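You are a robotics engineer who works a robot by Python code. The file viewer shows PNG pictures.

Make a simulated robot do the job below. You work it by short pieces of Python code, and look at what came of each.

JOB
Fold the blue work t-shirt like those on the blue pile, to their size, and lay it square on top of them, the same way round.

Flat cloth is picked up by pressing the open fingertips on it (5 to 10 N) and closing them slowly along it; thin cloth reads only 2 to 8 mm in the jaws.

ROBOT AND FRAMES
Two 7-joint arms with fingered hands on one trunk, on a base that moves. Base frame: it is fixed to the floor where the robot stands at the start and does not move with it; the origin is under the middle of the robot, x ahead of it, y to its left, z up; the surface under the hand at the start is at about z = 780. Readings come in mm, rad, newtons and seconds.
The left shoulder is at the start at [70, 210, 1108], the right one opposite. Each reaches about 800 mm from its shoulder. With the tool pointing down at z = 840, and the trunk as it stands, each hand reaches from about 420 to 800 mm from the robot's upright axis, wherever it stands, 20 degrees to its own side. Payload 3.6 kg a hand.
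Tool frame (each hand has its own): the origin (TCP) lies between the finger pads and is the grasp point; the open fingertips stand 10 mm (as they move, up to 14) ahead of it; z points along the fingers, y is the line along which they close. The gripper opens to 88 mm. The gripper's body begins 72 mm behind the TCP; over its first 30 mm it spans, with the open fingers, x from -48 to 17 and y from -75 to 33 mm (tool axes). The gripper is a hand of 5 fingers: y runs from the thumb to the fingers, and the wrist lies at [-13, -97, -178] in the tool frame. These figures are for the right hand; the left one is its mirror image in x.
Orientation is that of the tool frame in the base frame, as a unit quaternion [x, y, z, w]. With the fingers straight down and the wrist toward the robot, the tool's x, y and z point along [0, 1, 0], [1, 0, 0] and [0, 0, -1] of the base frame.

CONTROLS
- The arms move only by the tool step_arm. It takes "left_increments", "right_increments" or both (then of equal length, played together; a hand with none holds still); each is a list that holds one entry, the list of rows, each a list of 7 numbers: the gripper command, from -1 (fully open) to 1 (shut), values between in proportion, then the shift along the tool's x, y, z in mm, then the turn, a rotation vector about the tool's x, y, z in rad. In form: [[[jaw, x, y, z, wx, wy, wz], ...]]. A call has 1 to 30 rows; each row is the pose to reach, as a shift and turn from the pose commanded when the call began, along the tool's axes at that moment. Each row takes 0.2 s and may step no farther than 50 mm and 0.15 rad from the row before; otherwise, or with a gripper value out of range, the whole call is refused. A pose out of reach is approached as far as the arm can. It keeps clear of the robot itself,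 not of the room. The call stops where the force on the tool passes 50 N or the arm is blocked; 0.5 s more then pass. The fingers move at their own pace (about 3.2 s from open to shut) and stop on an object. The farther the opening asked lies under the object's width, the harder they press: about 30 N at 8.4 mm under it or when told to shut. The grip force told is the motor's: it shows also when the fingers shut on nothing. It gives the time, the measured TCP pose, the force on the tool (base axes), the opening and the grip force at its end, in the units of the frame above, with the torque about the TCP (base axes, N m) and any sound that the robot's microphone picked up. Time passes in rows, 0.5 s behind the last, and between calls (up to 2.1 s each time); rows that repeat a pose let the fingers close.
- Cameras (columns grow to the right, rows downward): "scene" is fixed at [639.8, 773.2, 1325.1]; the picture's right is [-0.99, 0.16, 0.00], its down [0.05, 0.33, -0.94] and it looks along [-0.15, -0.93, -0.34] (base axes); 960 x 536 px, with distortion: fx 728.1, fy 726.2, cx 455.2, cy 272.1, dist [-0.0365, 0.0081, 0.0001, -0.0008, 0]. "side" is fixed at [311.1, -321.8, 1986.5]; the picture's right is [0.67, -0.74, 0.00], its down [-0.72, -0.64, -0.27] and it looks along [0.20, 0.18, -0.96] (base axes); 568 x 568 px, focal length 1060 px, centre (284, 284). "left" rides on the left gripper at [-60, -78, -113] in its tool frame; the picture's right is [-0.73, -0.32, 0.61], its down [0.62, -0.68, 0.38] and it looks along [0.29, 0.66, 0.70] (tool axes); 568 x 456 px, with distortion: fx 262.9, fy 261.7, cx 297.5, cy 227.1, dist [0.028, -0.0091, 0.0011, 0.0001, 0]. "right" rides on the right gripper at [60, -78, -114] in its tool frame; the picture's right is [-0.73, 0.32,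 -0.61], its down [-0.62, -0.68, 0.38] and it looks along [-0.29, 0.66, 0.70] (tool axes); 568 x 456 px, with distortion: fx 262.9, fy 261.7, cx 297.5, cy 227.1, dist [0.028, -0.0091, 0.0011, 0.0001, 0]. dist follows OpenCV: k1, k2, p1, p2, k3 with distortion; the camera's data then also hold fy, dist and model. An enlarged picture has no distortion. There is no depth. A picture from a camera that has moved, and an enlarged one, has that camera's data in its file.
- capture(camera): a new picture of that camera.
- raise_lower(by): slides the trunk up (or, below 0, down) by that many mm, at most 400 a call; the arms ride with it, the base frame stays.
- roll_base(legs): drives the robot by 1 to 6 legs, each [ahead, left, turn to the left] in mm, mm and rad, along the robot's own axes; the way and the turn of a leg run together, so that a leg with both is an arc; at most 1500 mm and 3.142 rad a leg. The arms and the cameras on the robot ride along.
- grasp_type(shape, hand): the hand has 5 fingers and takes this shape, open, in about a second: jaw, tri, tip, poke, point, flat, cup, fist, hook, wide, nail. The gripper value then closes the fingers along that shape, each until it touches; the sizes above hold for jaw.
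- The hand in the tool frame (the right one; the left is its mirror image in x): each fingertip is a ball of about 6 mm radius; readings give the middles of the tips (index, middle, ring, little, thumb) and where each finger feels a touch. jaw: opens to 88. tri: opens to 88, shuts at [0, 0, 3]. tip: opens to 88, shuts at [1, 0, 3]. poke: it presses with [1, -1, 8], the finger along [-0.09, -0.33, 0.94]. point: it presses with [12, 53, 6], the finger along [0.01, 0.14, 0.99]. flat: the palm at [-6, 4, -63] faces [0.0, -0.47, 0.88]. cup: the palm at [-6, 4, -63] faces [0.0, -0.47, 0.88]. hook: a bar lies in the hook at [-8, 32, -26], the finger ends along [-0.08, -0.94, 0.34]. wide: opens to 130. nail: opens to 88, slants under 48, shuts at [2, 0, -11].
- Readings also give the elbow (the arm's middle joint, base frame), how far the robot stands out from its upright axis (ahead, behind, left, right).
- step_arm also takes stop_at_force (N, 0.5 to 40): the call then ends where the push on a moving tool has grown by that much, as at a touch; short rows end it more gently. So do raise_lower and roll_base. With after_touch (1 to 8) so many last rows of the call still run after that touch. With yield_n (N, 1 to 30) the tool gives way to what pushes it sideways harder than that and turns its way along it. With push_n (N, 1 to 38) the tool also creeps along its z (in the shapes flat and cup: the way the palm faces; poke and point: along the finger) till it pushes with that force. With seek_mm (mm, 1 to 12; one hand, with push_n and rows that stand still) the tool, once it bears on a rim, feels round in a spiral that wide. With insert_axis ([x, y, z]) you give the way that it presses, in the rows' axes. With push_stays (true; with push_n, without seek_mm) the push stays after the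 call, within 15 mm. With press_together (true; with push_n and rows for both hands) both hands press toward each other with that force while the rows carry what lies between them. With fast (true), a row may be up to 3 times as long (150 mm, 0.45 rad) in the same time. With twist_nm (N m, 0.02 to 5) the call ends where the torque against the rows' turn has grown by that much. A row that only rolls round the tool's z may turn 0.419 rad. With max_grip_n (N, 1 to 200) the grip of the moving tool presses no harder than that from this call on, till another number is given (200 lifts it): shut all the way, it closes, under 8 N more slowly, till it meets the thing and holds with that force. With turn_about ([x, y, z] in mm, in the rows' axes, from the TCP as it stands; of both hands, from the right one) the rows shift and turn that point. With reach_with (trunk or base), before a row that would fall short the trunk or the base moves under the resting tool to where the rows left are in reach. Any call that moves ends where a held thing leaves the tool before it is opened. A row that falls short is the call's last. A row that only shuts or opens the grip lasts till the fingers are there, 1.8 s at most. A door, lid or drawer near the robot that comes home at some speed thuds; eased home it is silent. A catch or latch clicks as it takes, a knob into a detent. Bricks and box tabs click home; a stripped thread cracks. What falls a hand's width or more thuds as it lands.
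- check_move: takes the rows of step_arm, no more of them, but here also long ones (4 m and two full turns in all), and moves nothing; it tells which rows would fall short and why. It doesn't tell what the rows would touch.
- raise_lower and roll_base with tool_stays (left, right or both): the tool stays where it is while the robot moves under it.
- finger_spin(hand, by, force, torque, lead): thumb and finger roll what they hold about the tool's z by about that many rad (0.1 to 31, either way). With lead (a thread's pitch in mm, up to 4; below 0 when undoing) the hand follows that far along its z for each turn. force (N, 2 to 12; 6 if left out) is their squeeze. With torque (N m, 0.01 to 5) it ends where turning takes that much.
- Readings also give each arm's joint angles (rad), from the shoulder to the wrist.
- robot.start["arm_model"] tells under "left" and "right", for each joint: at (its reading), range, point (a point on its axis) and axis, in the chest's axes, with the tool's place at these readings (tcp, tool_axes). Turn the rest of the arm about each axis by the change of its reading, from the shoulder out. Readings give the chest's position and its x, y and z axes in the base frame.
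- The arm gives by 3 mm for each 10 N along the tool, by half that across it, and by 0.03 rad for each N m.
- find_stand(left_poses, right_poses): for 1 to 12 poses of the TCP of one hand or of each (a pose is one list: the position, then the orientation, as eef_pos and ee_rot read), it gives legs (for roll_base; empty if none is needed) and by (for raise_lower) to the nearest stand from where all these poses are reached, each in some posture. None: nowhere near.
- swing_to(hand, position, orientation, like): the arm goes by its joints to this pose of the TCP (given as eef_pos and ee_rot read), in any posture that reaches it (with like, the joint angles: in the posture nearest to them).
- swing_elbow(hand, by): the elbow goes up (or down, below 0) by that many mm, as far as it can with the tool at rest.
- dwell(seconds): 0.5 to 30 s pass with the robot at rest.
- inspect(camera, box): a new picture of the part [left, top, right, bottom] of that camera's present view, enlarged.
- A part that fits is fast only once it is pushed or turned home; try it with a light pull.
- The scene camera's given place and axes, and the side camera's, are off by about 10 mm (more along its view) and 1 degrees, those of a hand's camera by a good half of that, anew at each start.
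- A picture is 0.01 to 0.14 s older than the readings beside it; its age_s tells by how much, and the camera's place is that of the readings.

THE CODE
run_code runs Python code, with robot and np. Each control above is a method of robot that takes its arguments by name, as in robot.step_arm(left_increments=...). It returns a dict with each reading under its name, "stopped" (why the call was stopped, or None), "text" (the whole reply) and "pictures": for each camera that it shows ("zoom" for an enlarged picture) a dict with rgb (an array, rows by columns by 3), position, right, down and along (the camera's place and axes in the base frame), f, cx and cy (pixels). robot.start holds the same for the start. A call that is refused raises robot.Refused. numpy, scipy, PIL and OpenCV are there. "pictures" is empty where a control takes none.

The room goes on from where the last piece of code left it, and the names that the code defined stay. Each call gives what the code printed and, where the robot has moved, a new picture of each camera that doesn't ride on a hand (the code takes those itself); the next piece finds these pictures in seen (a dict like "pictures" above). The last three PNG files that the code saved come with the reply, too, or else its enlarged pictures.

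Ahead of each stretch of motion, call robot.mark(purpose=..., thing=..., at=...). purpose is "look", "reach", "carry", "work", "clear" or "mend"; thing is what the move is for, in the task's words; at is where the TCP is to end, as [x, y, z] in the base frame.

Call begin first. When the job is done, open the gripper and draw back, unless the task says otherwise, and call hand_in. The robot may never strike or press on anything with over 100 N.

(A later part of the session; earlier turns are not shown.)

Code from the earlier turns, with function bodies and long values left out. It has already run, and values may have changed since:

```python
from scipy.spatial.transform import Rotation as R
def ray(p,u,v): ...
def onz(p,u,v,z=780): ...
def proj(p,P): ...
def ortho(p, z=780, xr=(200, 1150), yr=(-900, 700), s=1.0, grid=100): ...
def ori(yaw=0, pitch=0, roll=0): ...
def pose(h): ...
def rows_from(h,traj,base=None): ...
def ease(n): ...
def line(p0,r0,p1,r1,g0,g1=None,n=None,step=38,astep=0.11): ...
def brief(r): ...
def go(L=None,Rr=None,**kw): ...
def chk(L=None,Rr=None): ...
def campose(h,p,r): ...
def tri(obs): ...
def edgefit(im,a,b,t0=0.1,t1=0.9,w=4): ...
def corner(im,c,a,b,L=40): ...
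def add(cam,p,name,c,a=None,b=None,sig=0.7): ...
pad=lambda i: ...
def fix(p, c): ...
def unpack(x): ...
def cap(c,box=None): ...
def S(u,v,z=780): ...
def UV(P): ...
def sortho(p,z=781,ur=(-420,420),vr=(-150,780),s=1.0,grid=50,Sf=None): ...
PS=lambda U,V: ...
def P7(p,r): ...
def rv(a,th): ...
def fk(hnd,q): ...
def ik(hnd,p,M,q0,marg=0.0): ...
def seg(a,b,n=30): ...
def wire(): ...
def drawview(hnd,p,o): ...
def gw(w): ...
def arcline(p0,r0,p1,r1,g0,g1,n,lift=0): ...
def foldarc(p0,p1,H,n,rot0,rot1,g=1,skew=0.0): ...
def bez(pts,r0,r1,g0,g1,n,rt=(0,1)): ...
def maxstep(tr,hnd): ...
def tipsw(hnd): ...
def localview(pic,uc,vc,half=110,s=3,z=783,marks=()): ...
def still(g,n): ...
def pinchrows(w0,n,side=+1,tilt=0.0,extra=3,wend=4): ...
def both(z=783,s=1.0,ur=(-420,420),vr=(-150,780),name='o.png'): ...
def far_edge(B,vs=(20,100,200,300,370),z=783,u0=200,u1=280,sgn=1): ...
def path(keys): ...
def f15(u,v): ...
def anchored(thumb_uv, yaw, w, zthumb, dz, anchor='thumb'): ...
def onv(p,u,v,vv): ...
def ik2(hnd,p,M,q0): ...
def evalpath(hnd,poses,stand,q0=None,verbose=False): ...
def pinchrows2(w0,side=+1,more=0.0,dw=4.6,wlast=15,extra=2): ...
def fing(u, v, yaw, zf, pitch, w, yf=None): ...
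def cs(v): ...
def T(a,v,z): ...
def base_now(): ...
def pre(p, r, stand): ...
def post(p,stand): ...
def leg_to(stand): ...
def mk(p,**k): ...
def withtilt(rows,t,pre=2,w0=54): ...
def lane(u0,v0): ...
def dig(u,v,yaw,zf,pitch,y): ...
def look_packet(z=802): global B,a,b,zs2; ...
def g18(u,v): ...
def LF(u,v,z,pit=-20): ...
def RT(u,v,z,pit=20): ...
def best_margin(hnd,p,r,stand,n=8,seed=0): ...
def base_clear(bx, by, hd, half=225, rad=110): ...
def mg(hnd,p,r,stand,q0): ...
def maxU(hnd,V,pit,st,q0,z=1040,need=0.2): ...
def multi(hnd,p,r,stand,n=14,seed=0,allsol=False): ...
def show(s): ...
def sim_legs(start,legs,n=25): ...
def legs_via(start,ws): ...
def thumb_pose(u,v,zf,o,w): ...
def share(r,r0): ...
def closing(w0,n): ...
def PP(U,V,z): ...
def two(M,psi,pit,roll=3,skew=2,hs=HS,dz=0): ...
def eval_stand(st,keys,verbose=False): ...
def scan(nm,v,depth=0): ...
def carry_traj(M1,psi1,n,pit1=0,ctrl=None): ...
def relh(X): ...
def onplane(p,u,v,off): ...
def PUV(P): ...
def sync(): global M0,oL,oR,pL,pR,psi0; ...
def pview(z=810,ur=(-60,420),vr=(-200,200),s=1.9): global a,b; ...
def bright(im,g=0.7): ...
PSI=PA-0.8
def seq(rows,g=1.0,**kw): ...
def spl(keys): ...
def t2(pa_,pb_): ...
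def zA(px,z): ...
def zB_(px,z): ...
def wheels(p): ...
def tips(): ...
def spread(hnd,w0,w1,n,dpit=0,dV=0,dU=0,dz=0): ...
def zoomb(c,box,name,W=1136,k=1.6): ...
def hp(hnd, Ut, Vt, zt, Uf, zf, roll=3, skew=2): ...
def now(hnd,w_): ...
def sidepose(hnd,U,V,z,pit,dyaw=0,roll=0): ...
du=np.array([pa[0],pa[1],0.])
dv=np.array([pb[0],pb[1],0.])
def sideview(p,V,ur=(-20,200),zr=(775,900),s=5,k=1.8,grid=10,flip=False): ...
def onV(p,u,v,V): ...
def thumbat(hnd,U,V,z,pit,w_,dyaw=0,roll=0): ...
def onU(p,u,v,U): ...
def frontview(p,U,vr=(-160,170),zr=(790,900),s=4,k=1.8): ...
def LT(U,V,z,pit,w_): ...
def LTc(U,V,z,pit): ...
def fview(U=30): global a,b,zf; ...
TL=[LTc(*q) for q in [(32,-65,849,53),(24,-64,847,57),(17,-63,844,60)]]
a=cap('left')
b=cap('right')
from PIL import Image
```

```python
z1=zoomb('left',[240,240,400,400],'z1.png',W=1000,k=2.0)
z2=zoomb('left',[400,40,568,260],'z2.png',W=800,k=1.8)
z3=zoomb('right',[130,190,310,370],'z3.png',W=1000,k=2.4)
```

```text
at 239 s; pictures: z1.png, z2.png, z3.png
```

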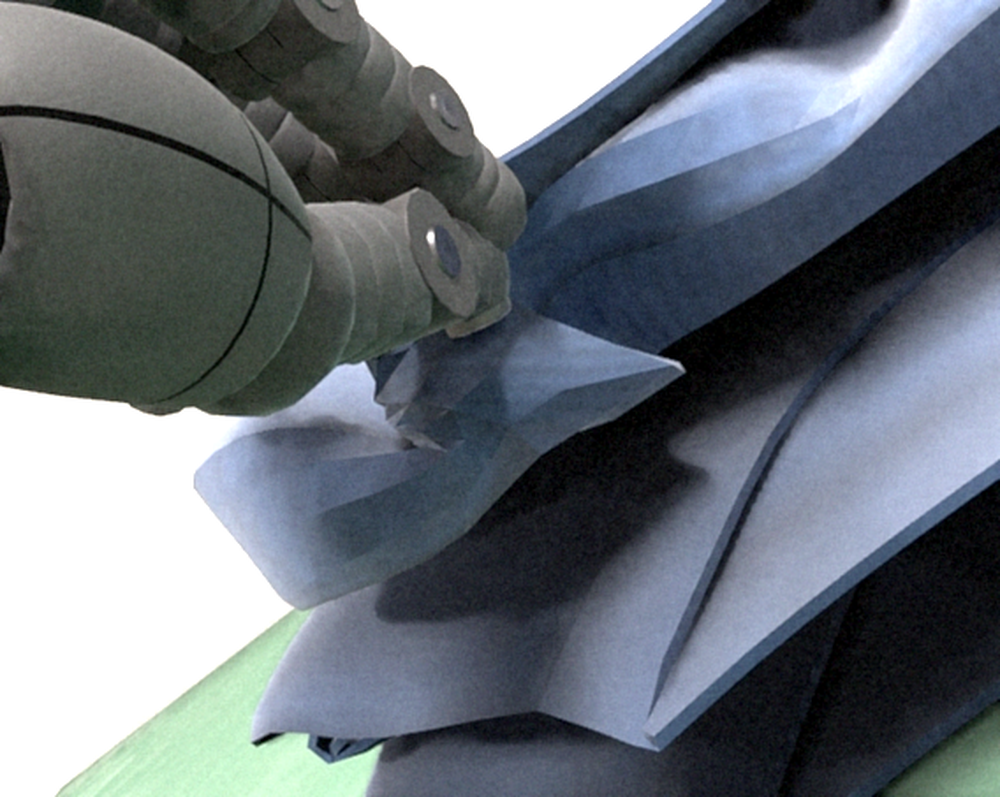

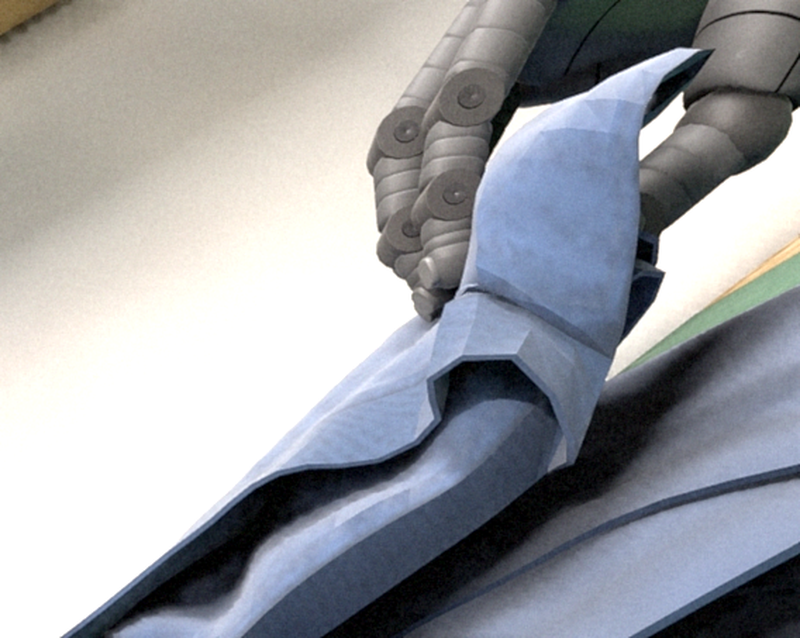

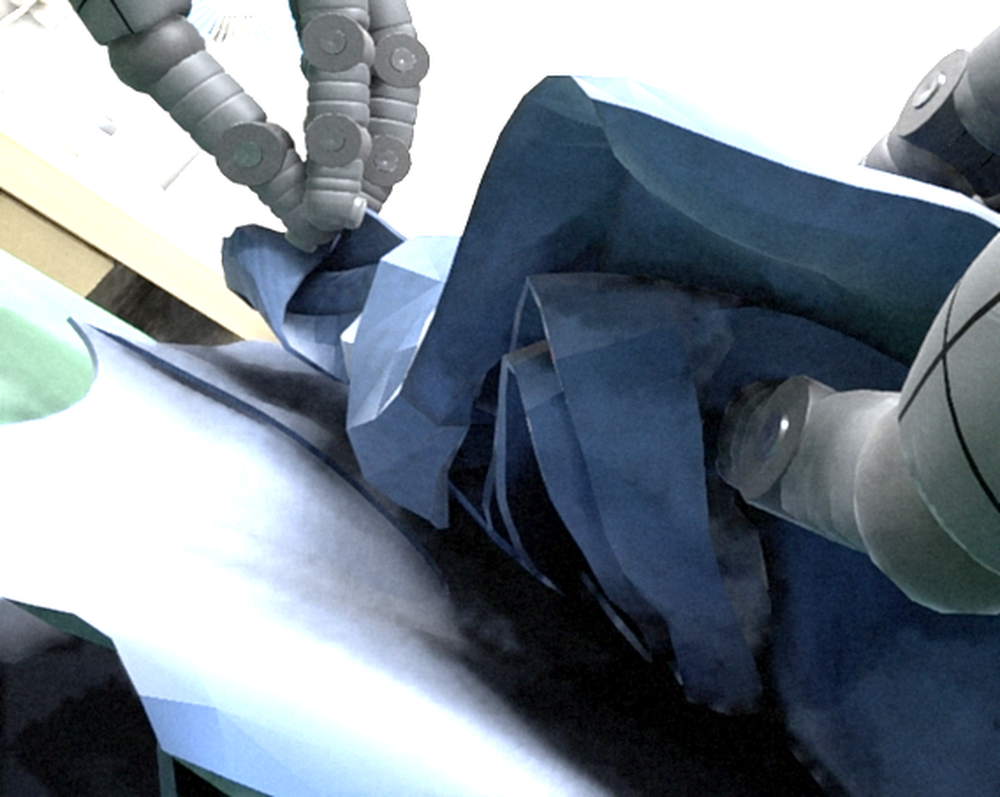

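```python
robot.mark(purpose="work", thing="left neck point of the blue t-shirt", at=[float(x) for x in LTc(22,-57,830,60)[0]])
k0=LTc(17,-63,844,60)
rows=path([k0+(0,),LTc(13,-74,846,60)+(3,),LTc(15,-70,837,60)+(2,),LTc(21,-57,830,60)+(4,)])
c=chk(L=rows); print(c['text'][:200])
if 'every row' in c['text']:
    go(L=rows)
    a=cap('left'); b=cap('right')
    Image.fromarray(np.hstack([a['rgb'],b['rgb']])).resize((1704,684),Image.LANCZOS).save('l.png')
    z1=zoomb('left',[220,200,400,380],'z1.png',W=1000,k=2.0)
    z3=zoomb('right',[130,190,310,370],'z3.png',W=1000,k=2.4)
```

```text
every row is in reach
left fingertips at the last pose, as now bent (base frame): [[682.0, 866.0, 836.0], [692.0, 877.0, 837.0], [693.0, 892.0, 837.0], [694.0, 907.0, 844.0], [683.0, 872.0, 833.0]]
every row is in reach
left fingertips at the last pose, as now bent (base frame): [[682.0, 866.0, 836.0], [692.0, 877.0, 837.0], [693.0, 892.0, 837.0], [694.0, 907.0, 844.0], [683.0, 872.0, 833.0]]
left [681.7 872.3 838.1] [0.755 0.424 0.246 0.435] F [1.6, -0.4, 0.0] w 0.0 g 8.7 elb [386.0, 1203.0, 997.0]
right [670.7 715.7 863.3] [0.19  0.822 0.523 0.124] F [0.4, -1.2, 0.1] w 4.8 g 9.8 elb [358.0, 364.0, 920.0]
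t 241.1 stopped None base [116.6, 756.1, -0.216] chest [119.8, 753.6, 1056.3]
at 241 s; pictures: scene, side, l.png, z1.png, z3.png
```

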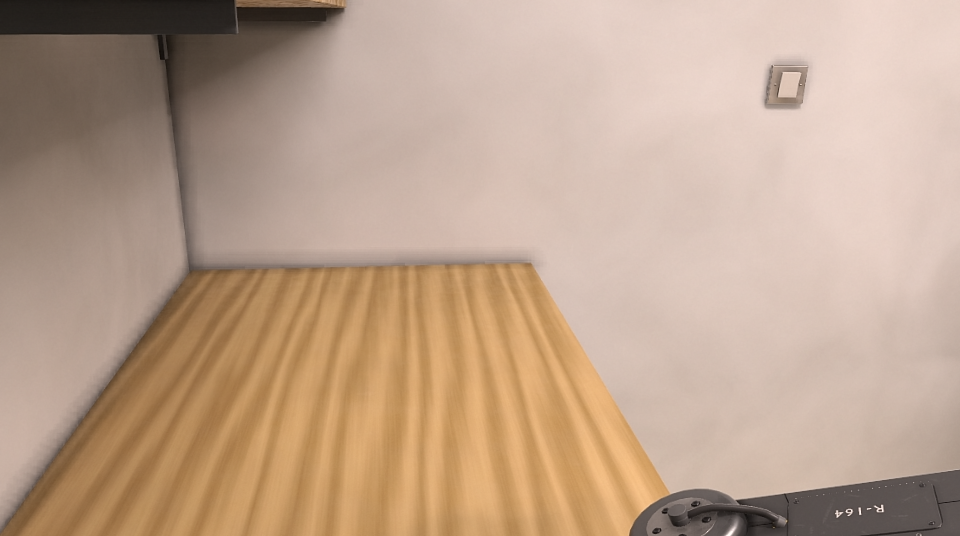

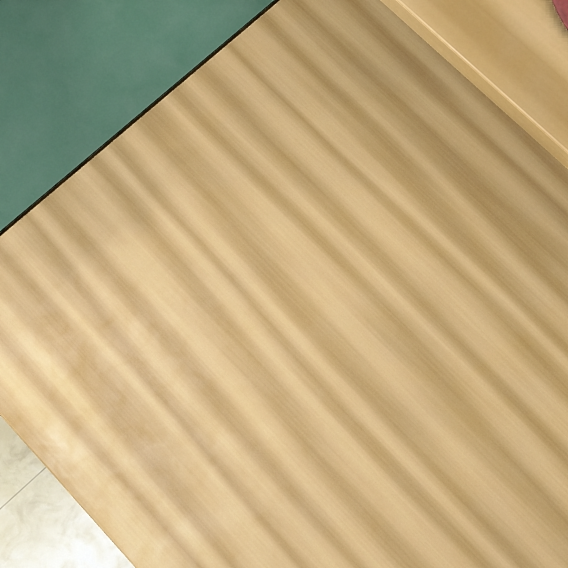

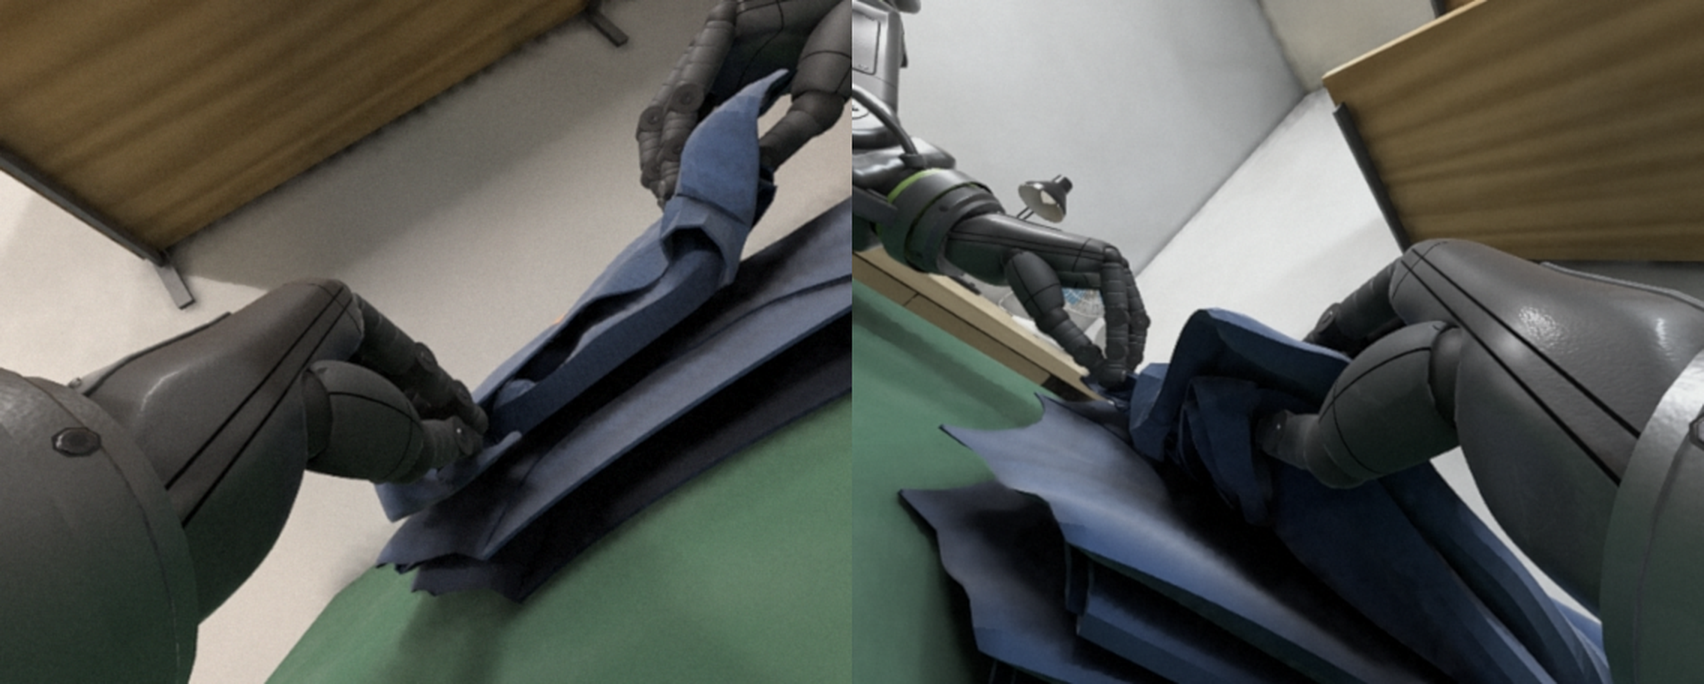

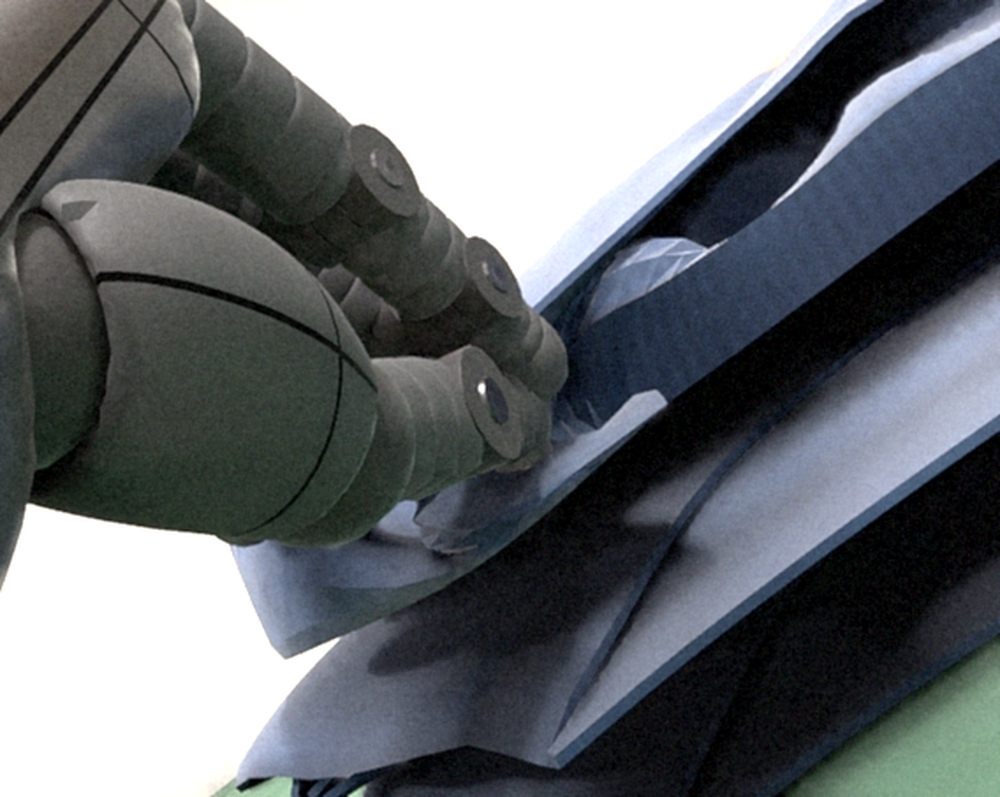

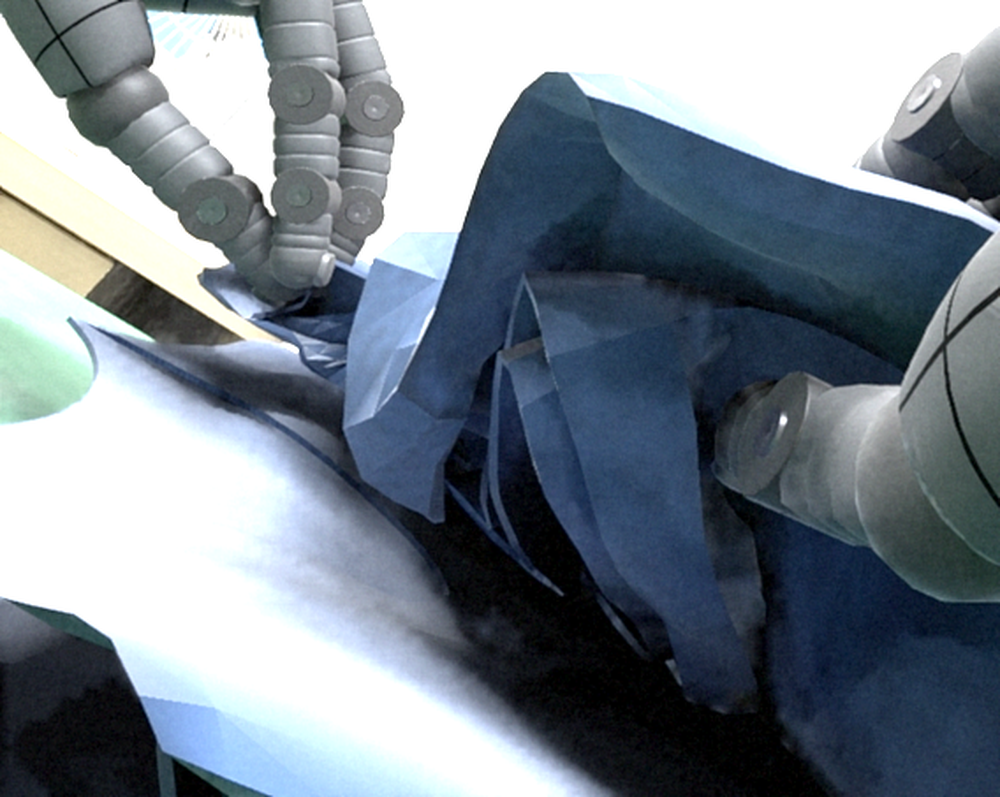

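```python
robot.mark(purpose="reach", thing="right neck point of the blue t-shirt", at=[float(x) for x in LT(-20,35,836,60,45)[0]])
rows=path([LTc(21,-57,830,60)+(0,),LT(21,-57,830,60,8)+(1,),LT(20,-58,830,60,20)+(3,),LT(-8,-64,831,60,30)+(4,),LT(-22,-40,834,60,38)+(2,),LT(-20,35,836,60,45)+(4,)])
c=chk(L=rows)
if 'every row' in c['text']:
    go(L=rows)
    a=cap('left'); b=cap('right')
    Image.fromarray(np.hstack([a['rgb'],b['rgb']])).resize((1704,684),Image.LANCZOS).save('l.png')
    z1=zoomb('left',[200,140,480,400],'z1.png',W=1100,k=2.0)
    z3=zoomb('right',[100,170,310,370],'z3.png',W=1000,k=2.4)
```

```text
every row is in reach
left fingertips at the last pose, as now bent (base frame): [[615.0, 794.0, 860.0], [625.0, 806.0, 861.0], [627.0, 820.0, 861.0], [627.0, 835.0, 868.0], [616.0, 800.0, 857.0]]
left [615.4 799.6 862.2] [0.755 0.424 0.246 0.435] F [1.2, -0.8, -0.7] w 43.8 g 0.0 elb [407.0, 1184.0, 979.0]
right [670.6 715.6 863.4] [0.19  0.822 0.523 0.124] F [0.0, -1.2, 0.0] w 4.8 g 10.2 elb [358.0, 364.0, 919.0]
t 244.5 stopped None base [116.6, 756.1, -0.216] chest [119.7, 753.3, 1055.8]
at 244 s; pictures: scene, side, l.png, z1.png, z3.png
```

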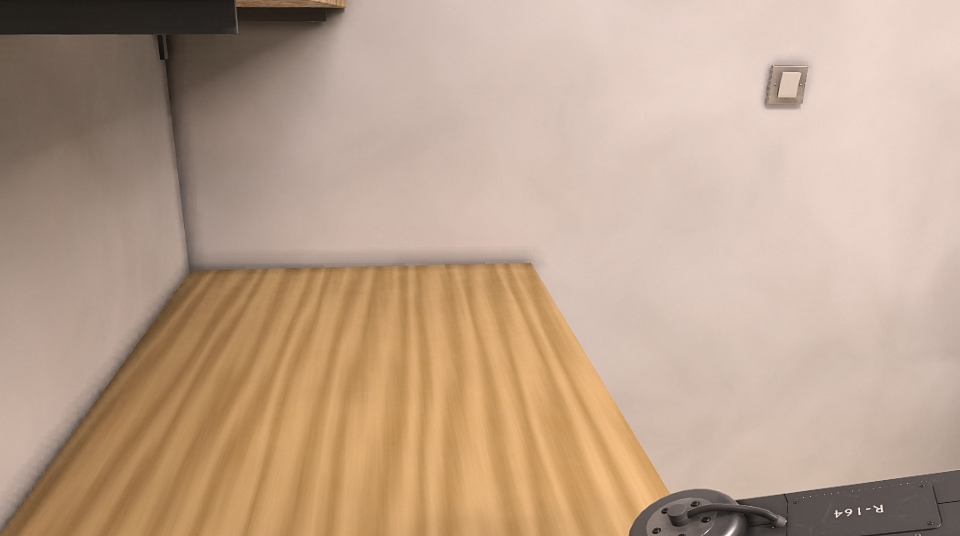

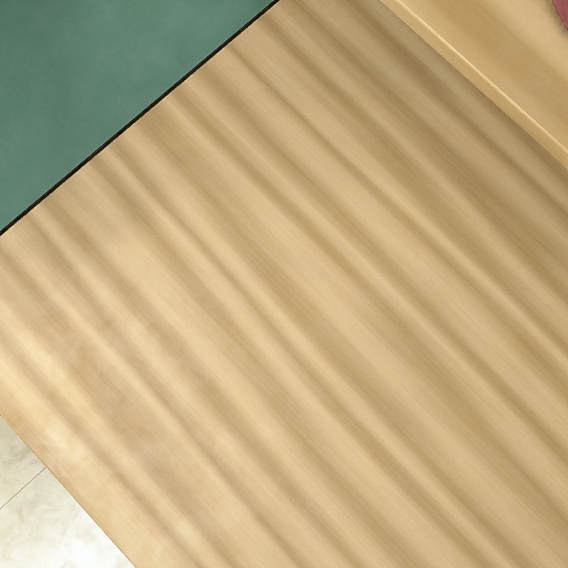

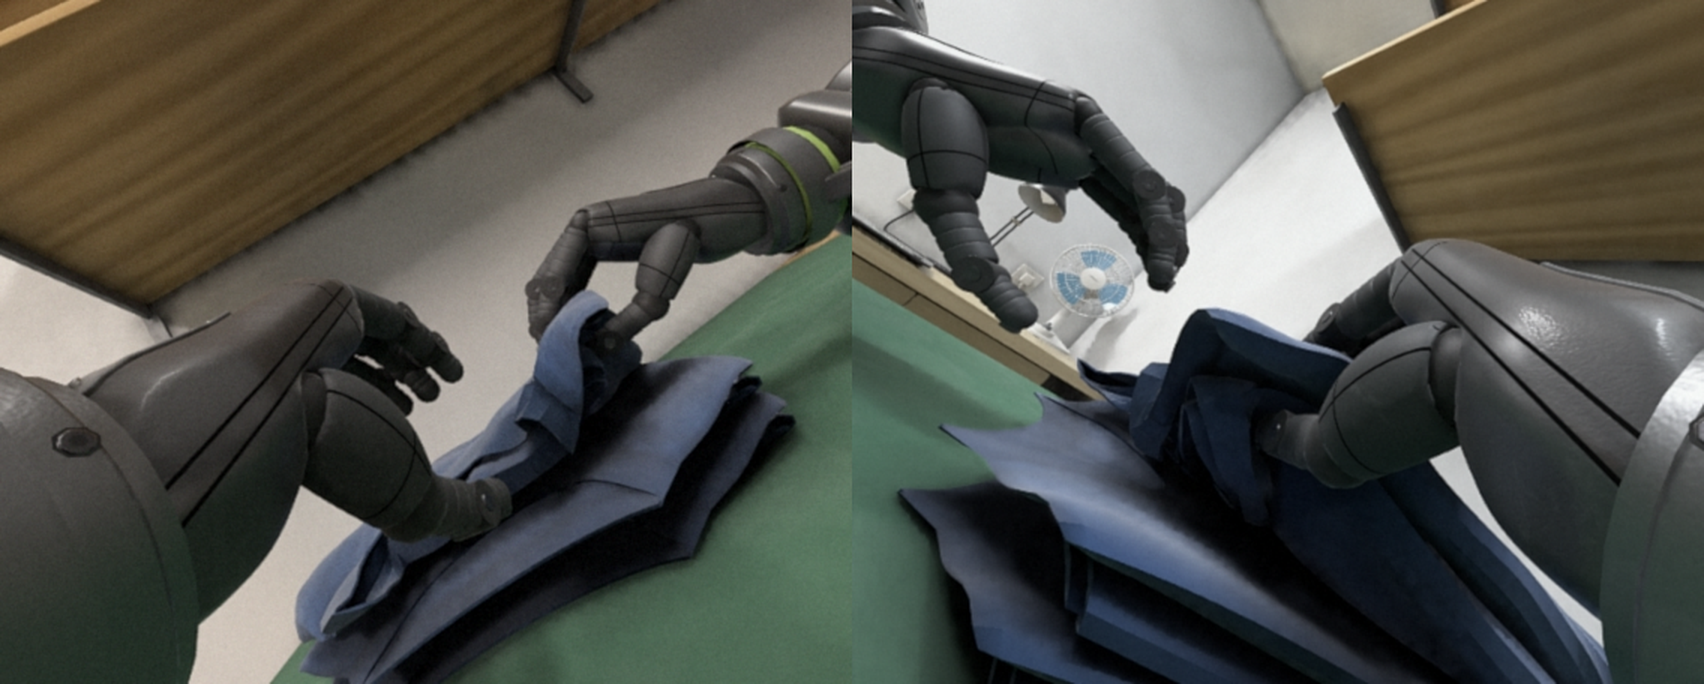

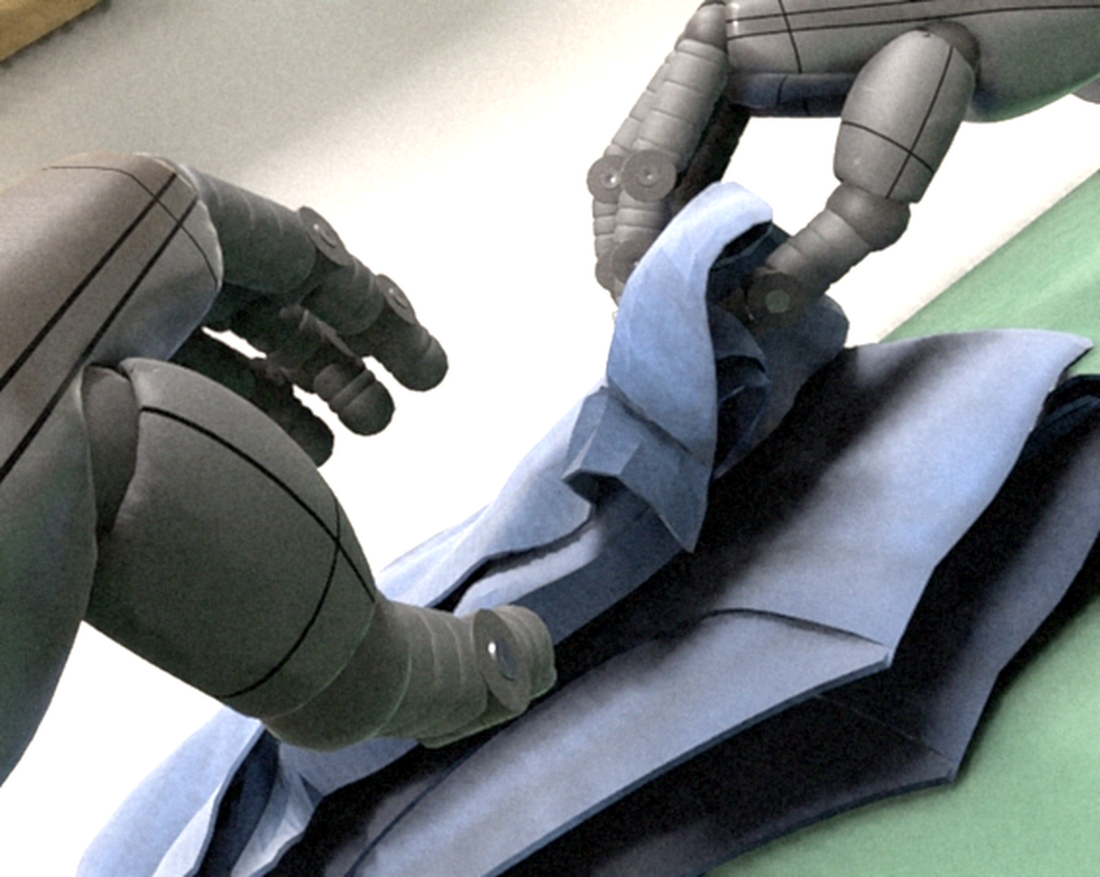

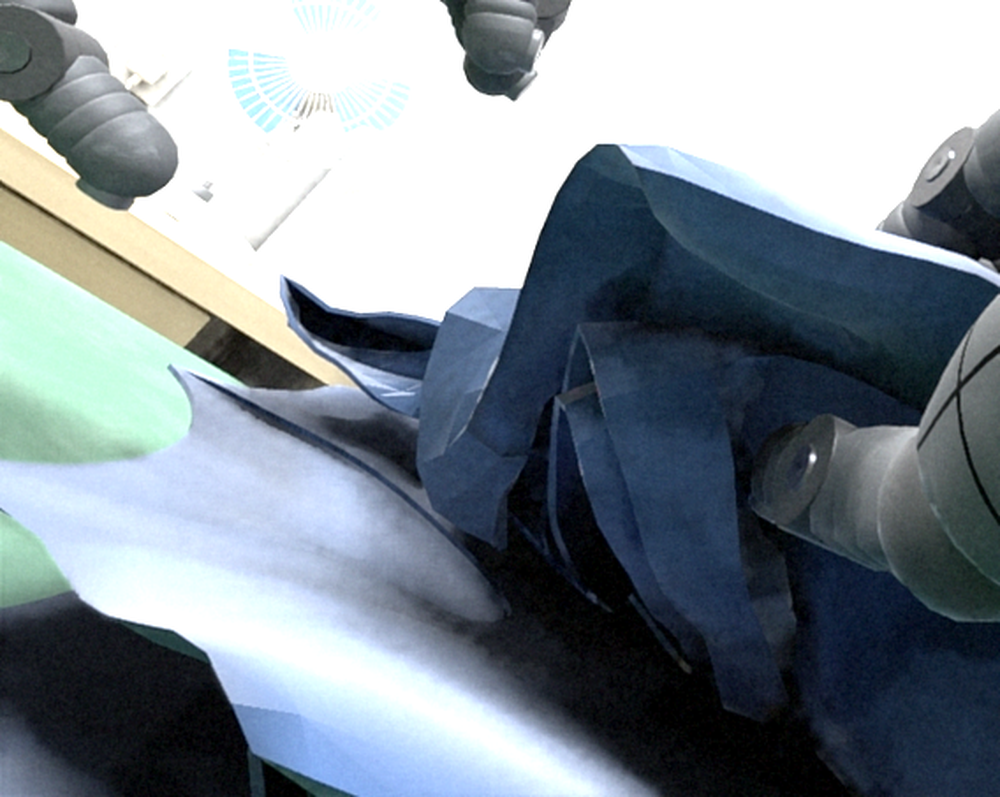

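```python
def zpx(z,W,px): 
    s=z['rgb'].shape[1]/W; return (z,px[0]*s,px[1]*s)
def tz(o1,o2):
    X,e=tri([o1,o2]); return np.r_[PUV(X),X[2]].round(1),e
for p1 in [(693,550),(565,478),(603,388),(713,458),(625,482),(725,183)]:
    for p3 in [(420,465),(503,548),(525,457),(470,290),(440,320),(452,440),(600,146)]:
        X,e=tz(zpx(z1,1100,p1),zpx(z3,1000,p3))
        if np.abs(np.array(e)).max()<9: print(p1,p3,X,e)
print(z1['rgb'].shape,z3['rgb'].shape)
print(np.r_[PUV(np.array(z1['position'])),z1['position'][2]],np.r_[PUV(np.array(z3['position'])),z3['position'][2]])
print('left tip',[onV(*zpx(z3,1000,(283,276)),V) for V in (-50,-60,-70)])
Image.fromarray(frontview(z1,45,vr=(-40,160),zr=(800,910),s=6)).save('o.png')
Image.fromarray(sideview(z3,65,ur=(-20,140),zr=(800,900),s=7,k=2.5)).save('o2.png')
```

```text
(693, 550) (503, 548) [ 60.6  58.6 821.3] [array([-4.3, -5. ]), array([-8.5,  8.6])]
(565, 478) (470, 290) [ 34.8  49.6 850.3] [array([-0.5, -0.7]), array([-0.9,  1. ])]
(565, 478) (440, 320) [ 34.4  49.6 847.3] [array([3.9, 5.4]), array([ 7.3, -7.8])]
(713, 458) (525, 457) [ 51.9  76.1 835.1] [array([-2.4, -2.9]), array([-4.9,  5.2])]
(713, 458) (452, 440) [ 43.4  76.6 834. ] [array([1. , 1.1]), array([ 2., -2.])]
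(625, 482) (525, 457) [ 56.   56.6 838. ] [array([3.2, 3.9]), array([ 6. , -6.7])]
(625, 482) (440, 320) [ 33.6  59.6 843.3] [array([-1.8, -2.5]), array([-3.6,  3.7])]
(453, 568, 3) (453, 568, 3)
[-161.6998227    85.77022783  857.97869508] [ 24.54388841 219.81237008 842.74235263]
left tip [array([  7.6, -50. , 833.6]), array([  7. , -60. , 833.2]), array([  6.3, -70. , 832.9])]
at 244 s; pictures: o.png, o2.png
```

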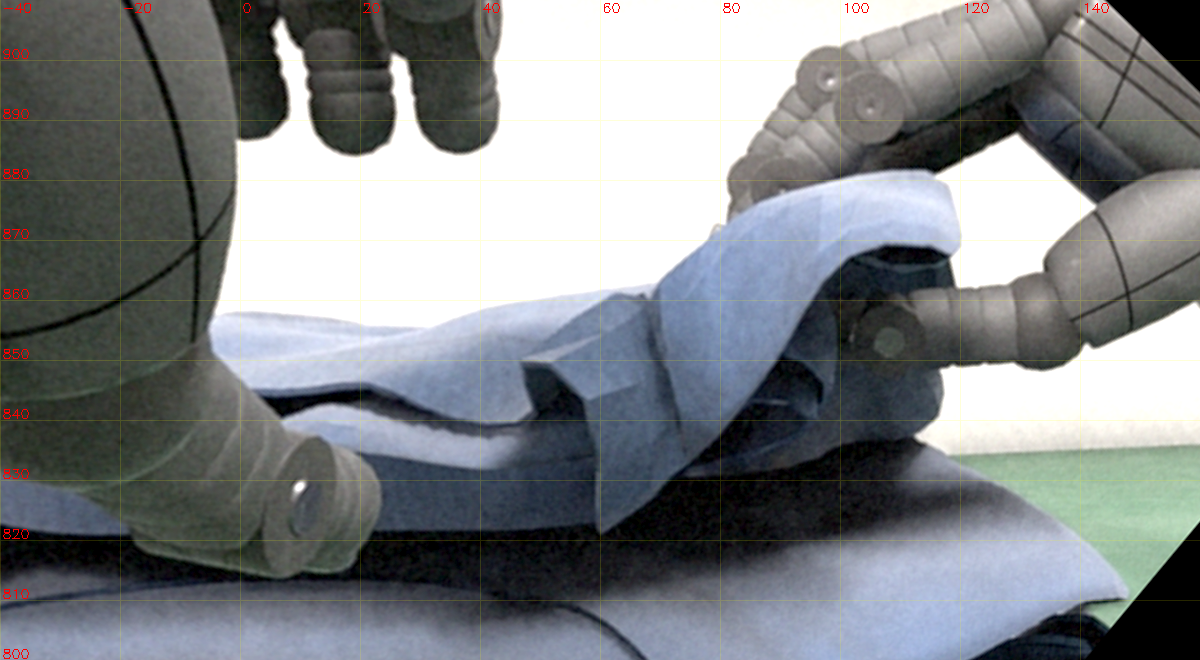

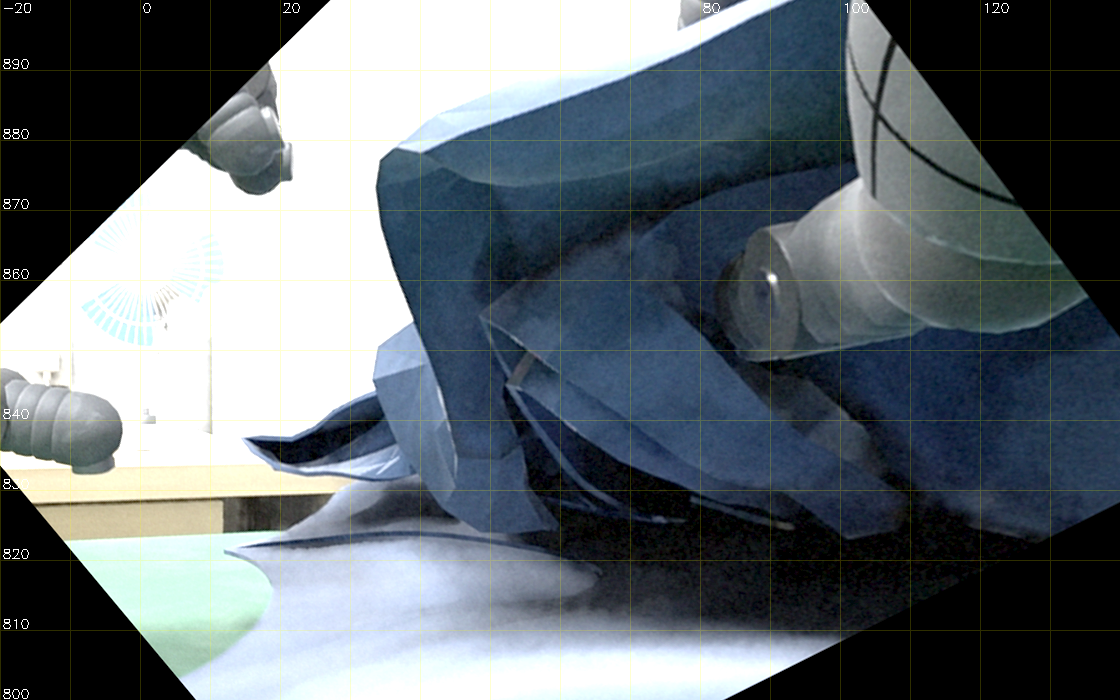

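```python
du3=np.array(du,float) if len(du)==3 else np.r_[du,0]; dv3=np.array(dv,float) if len(dv)==3 else np.r_[dv,0]
def RT(U,V,z,pit,w_,th=0,shut=False,dyaw=0):
    o=R.from_rotvec(np.cross(-du3,[0,0,1])*np.radians(th))*ori(PSI+90+dyaw,pit,0)
    return PP(U,V,z)-o.apply([0,-(6+w_/2),2.5]),o,(1.0 if shut else gw(w_))
r0=RT(78,92,854,65,6,0,True); print(r0[0],pose('right')[0])
RR=path([r0+(0,),RT(82,90,876,65,6,24,True)+(7,)])
LL=path([LT(-20,35,836,60,45)+(0,),LT(0,56,830,60,50)+(7,)])
c=chk(L=LL,Rr=RR)
if 'every row' in c['text'] and 'short' not in c['text']:
    robot.mark(purpose="work", thing="right neck point of the blue t-shirt", at=[float(x) for x in RR[-1][0]])
    go(L=LL,Rr=RR)
    a=cap('left'); b=cap('right')
    Image.fromarray(np.hstack([a['rgb'],b['rgb']])).resize((1704,684),Image.LANCZOS).save('l.png')
    z1=cap('left',[200,100,480,400]); z3=cap('right',[80,130,330,400])
    Image.fromarray(frontview(z1,45,vr=(-40,160),zr=(800,920),s=6)).save('o.png')
    Image.fromarray(sideview(z3,65,ur=(-30,140),zr=(800,920),s=7,k=2.5)).save('o2.png')
```

```text
[669.74535392 714.68695868 863.21331574] [670.6 715.6 863.4]
every row is in reach
left fingertips at the last pose, as now bent (base frame): [[637.0, 760.0, 881.0], [645.0, 773.0, 880.0], [650.0, 786.0, 882.0], [649.0, 800.0, 889.0], [615.0, 779.0, 832.0]]
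right fingertips at the last pose, as now bent (base frame): [[679.0, 720.0, 892.0], [690.0, 713.0, 886.0], [699.0, 705.0, 878.0], [706.0, 690.0, 876.0], [673.0, 713.0, 876.0]]
left [625.8 772.  857.8] [0.753 0.428 0.245 0.436] F [1.2, -0.1, -0.3] w 48.4 g 0.0 elb [429.0, 1161.0, 963.0]
right [678.  712.7 883.5] [ 0.296  0.78   0.548 -0.053] F [0.5, -2.1, -0.8] w 4.4 g 9.7 elb [363.0, 359.0, 934.0]
t 246.5 stopped None base [116.6, 756.1, -0.216] chest [119.8, 753.3, 1055.8]
at 246 s; pictures: scene, side, l.png, o.png, o2.png
```

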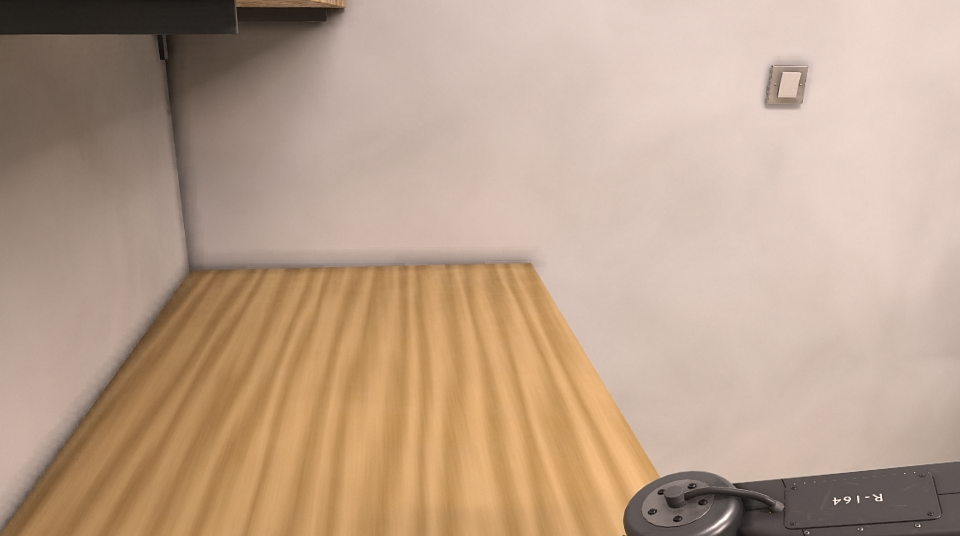

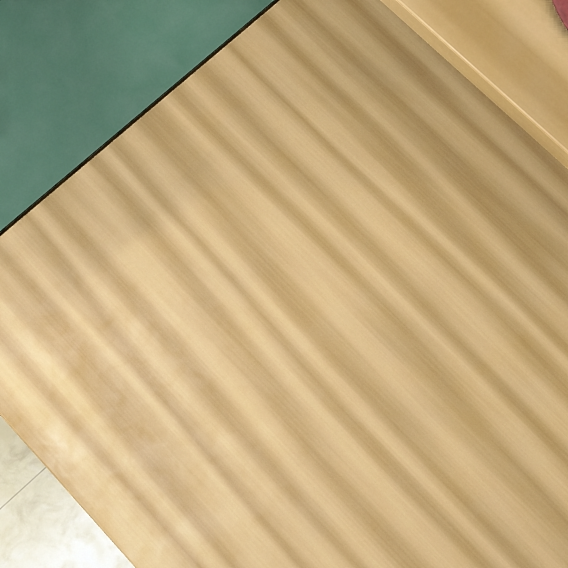

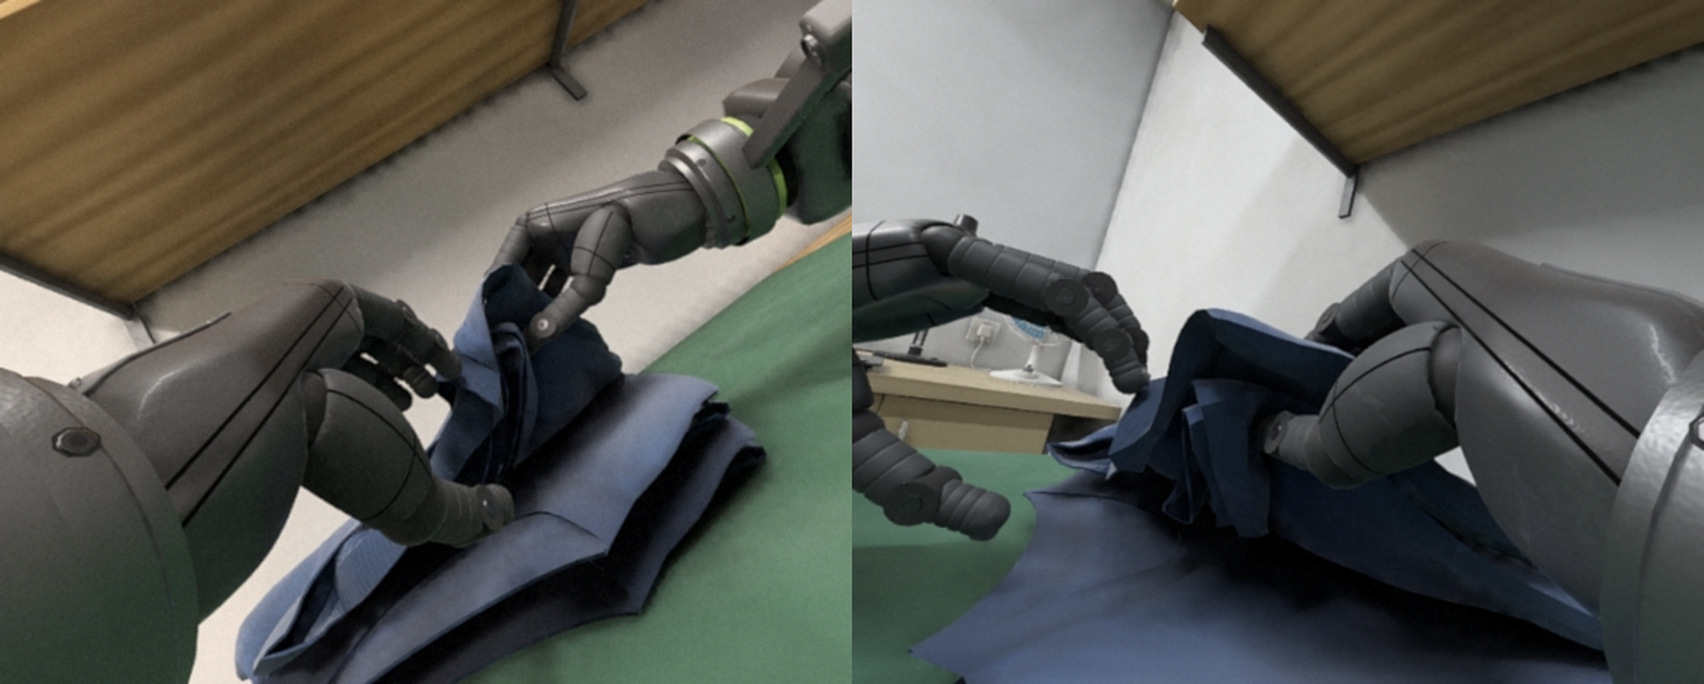

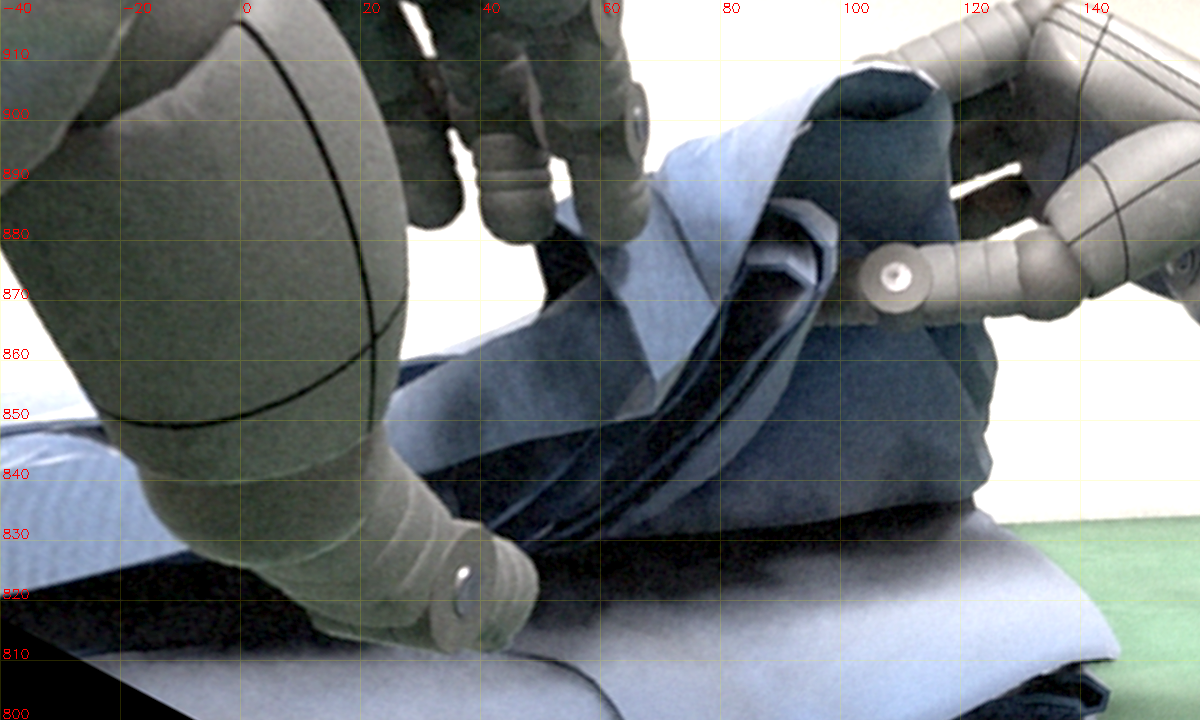

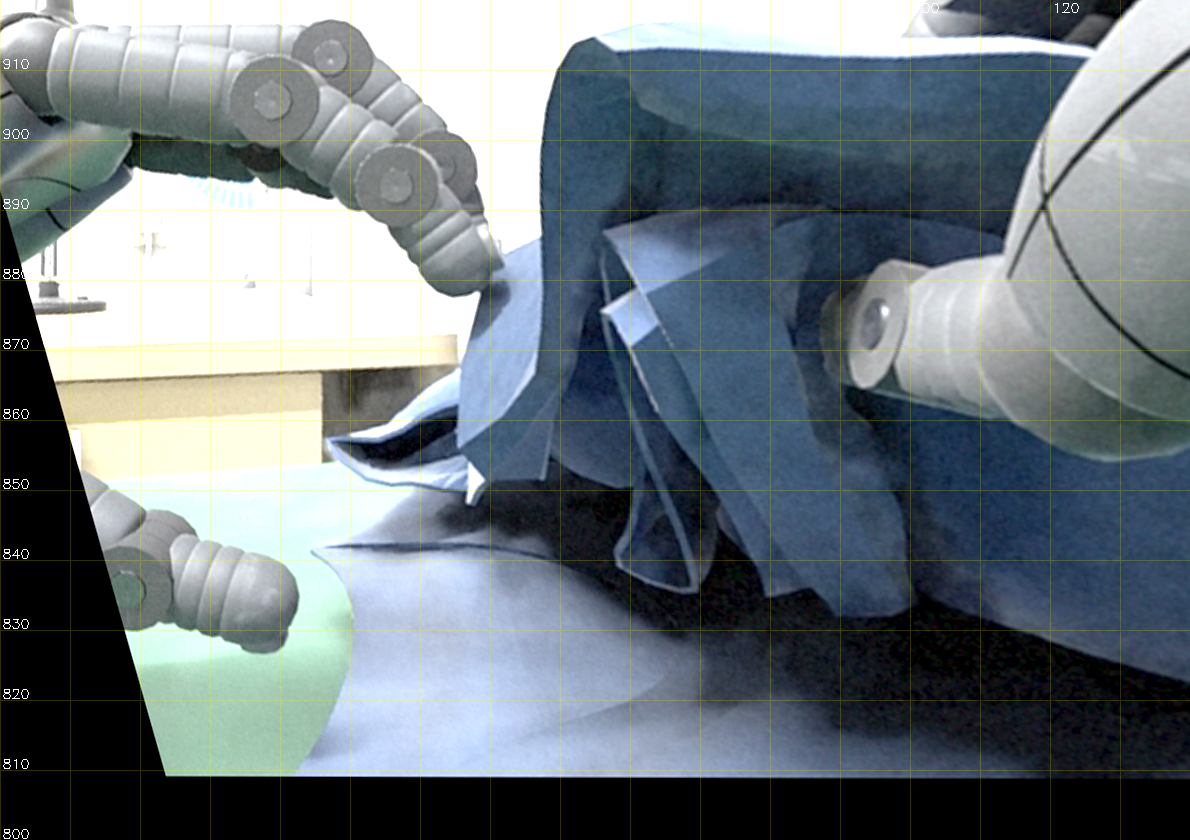

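```python
LL=path([LT(0,56,830,60,50)+(0,),LT(12,59,831,66,62)+(3,),LT(46,62,833,68,62)+(3,),LT(46,63,846,68,52)+(2,),LT(36,65,859,67,36)+(3,),LT(27,67,868,65,20)+(3,)])
c=chk(L=LL)
if 'every row' in c['text']:
    robot.mark(purpose="work", thing="right neck point of the blue t-shirt", at=[float(x) for x in LL[-1][0]])
    go(L=LL)
    def look2(Uf=35,Vs=65):
        global a,b,z1,z3
        a=cap('left'); b=cap('right')
        Image.fromarray(np.hstack([a['rgb'],b['rgb']])).resize((1704,684),Image.LANCZOS).save('l.png')
        z1=cap('left',[200,100,480,400]); z3=cap('right',[80,130,330,400])
        Image.fromarray(frontview(z1,Uf,vr=(-40,160),zr=(800,920),s=6)).save('o.png')
        Image.fromarray(sideview(z3,Vs,ur=(-30,140),zr=(800,920),s=7,k=2.5)).save('o2.png')
    look2()
```

```text
every row is in reach
left fingertips at the last pose, as now bent (base frame): [[648.0, 743.0, 910.0], [656.0, 756.0, 910.0], [660.0, 769.0, 912.0], [659.0, 783.0, 918.0], [628.0, 762.0, 855.0]]
left [637.3 755.7 884.2] [0.734 0.414 0.266 0.469] F [1.6, -1.5, -0.6] w 22.0 g 0.1 elb [440.0, 1149.0, 960.0]
right [678.1 712.9 883.5] [ 0.296  0.78   0.548 -0.055] F [0.3, -1.9, -0.4] w 4.4 g 10.2 elb [363.0, 359.0, 935.0]
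t 249.9 stopped None base [116.6, 756.1, -0.216] chest [119.9, 753.2, 1056.5]
at 250 s; pictures: scene, side, l.png, o.png, o2.png
```

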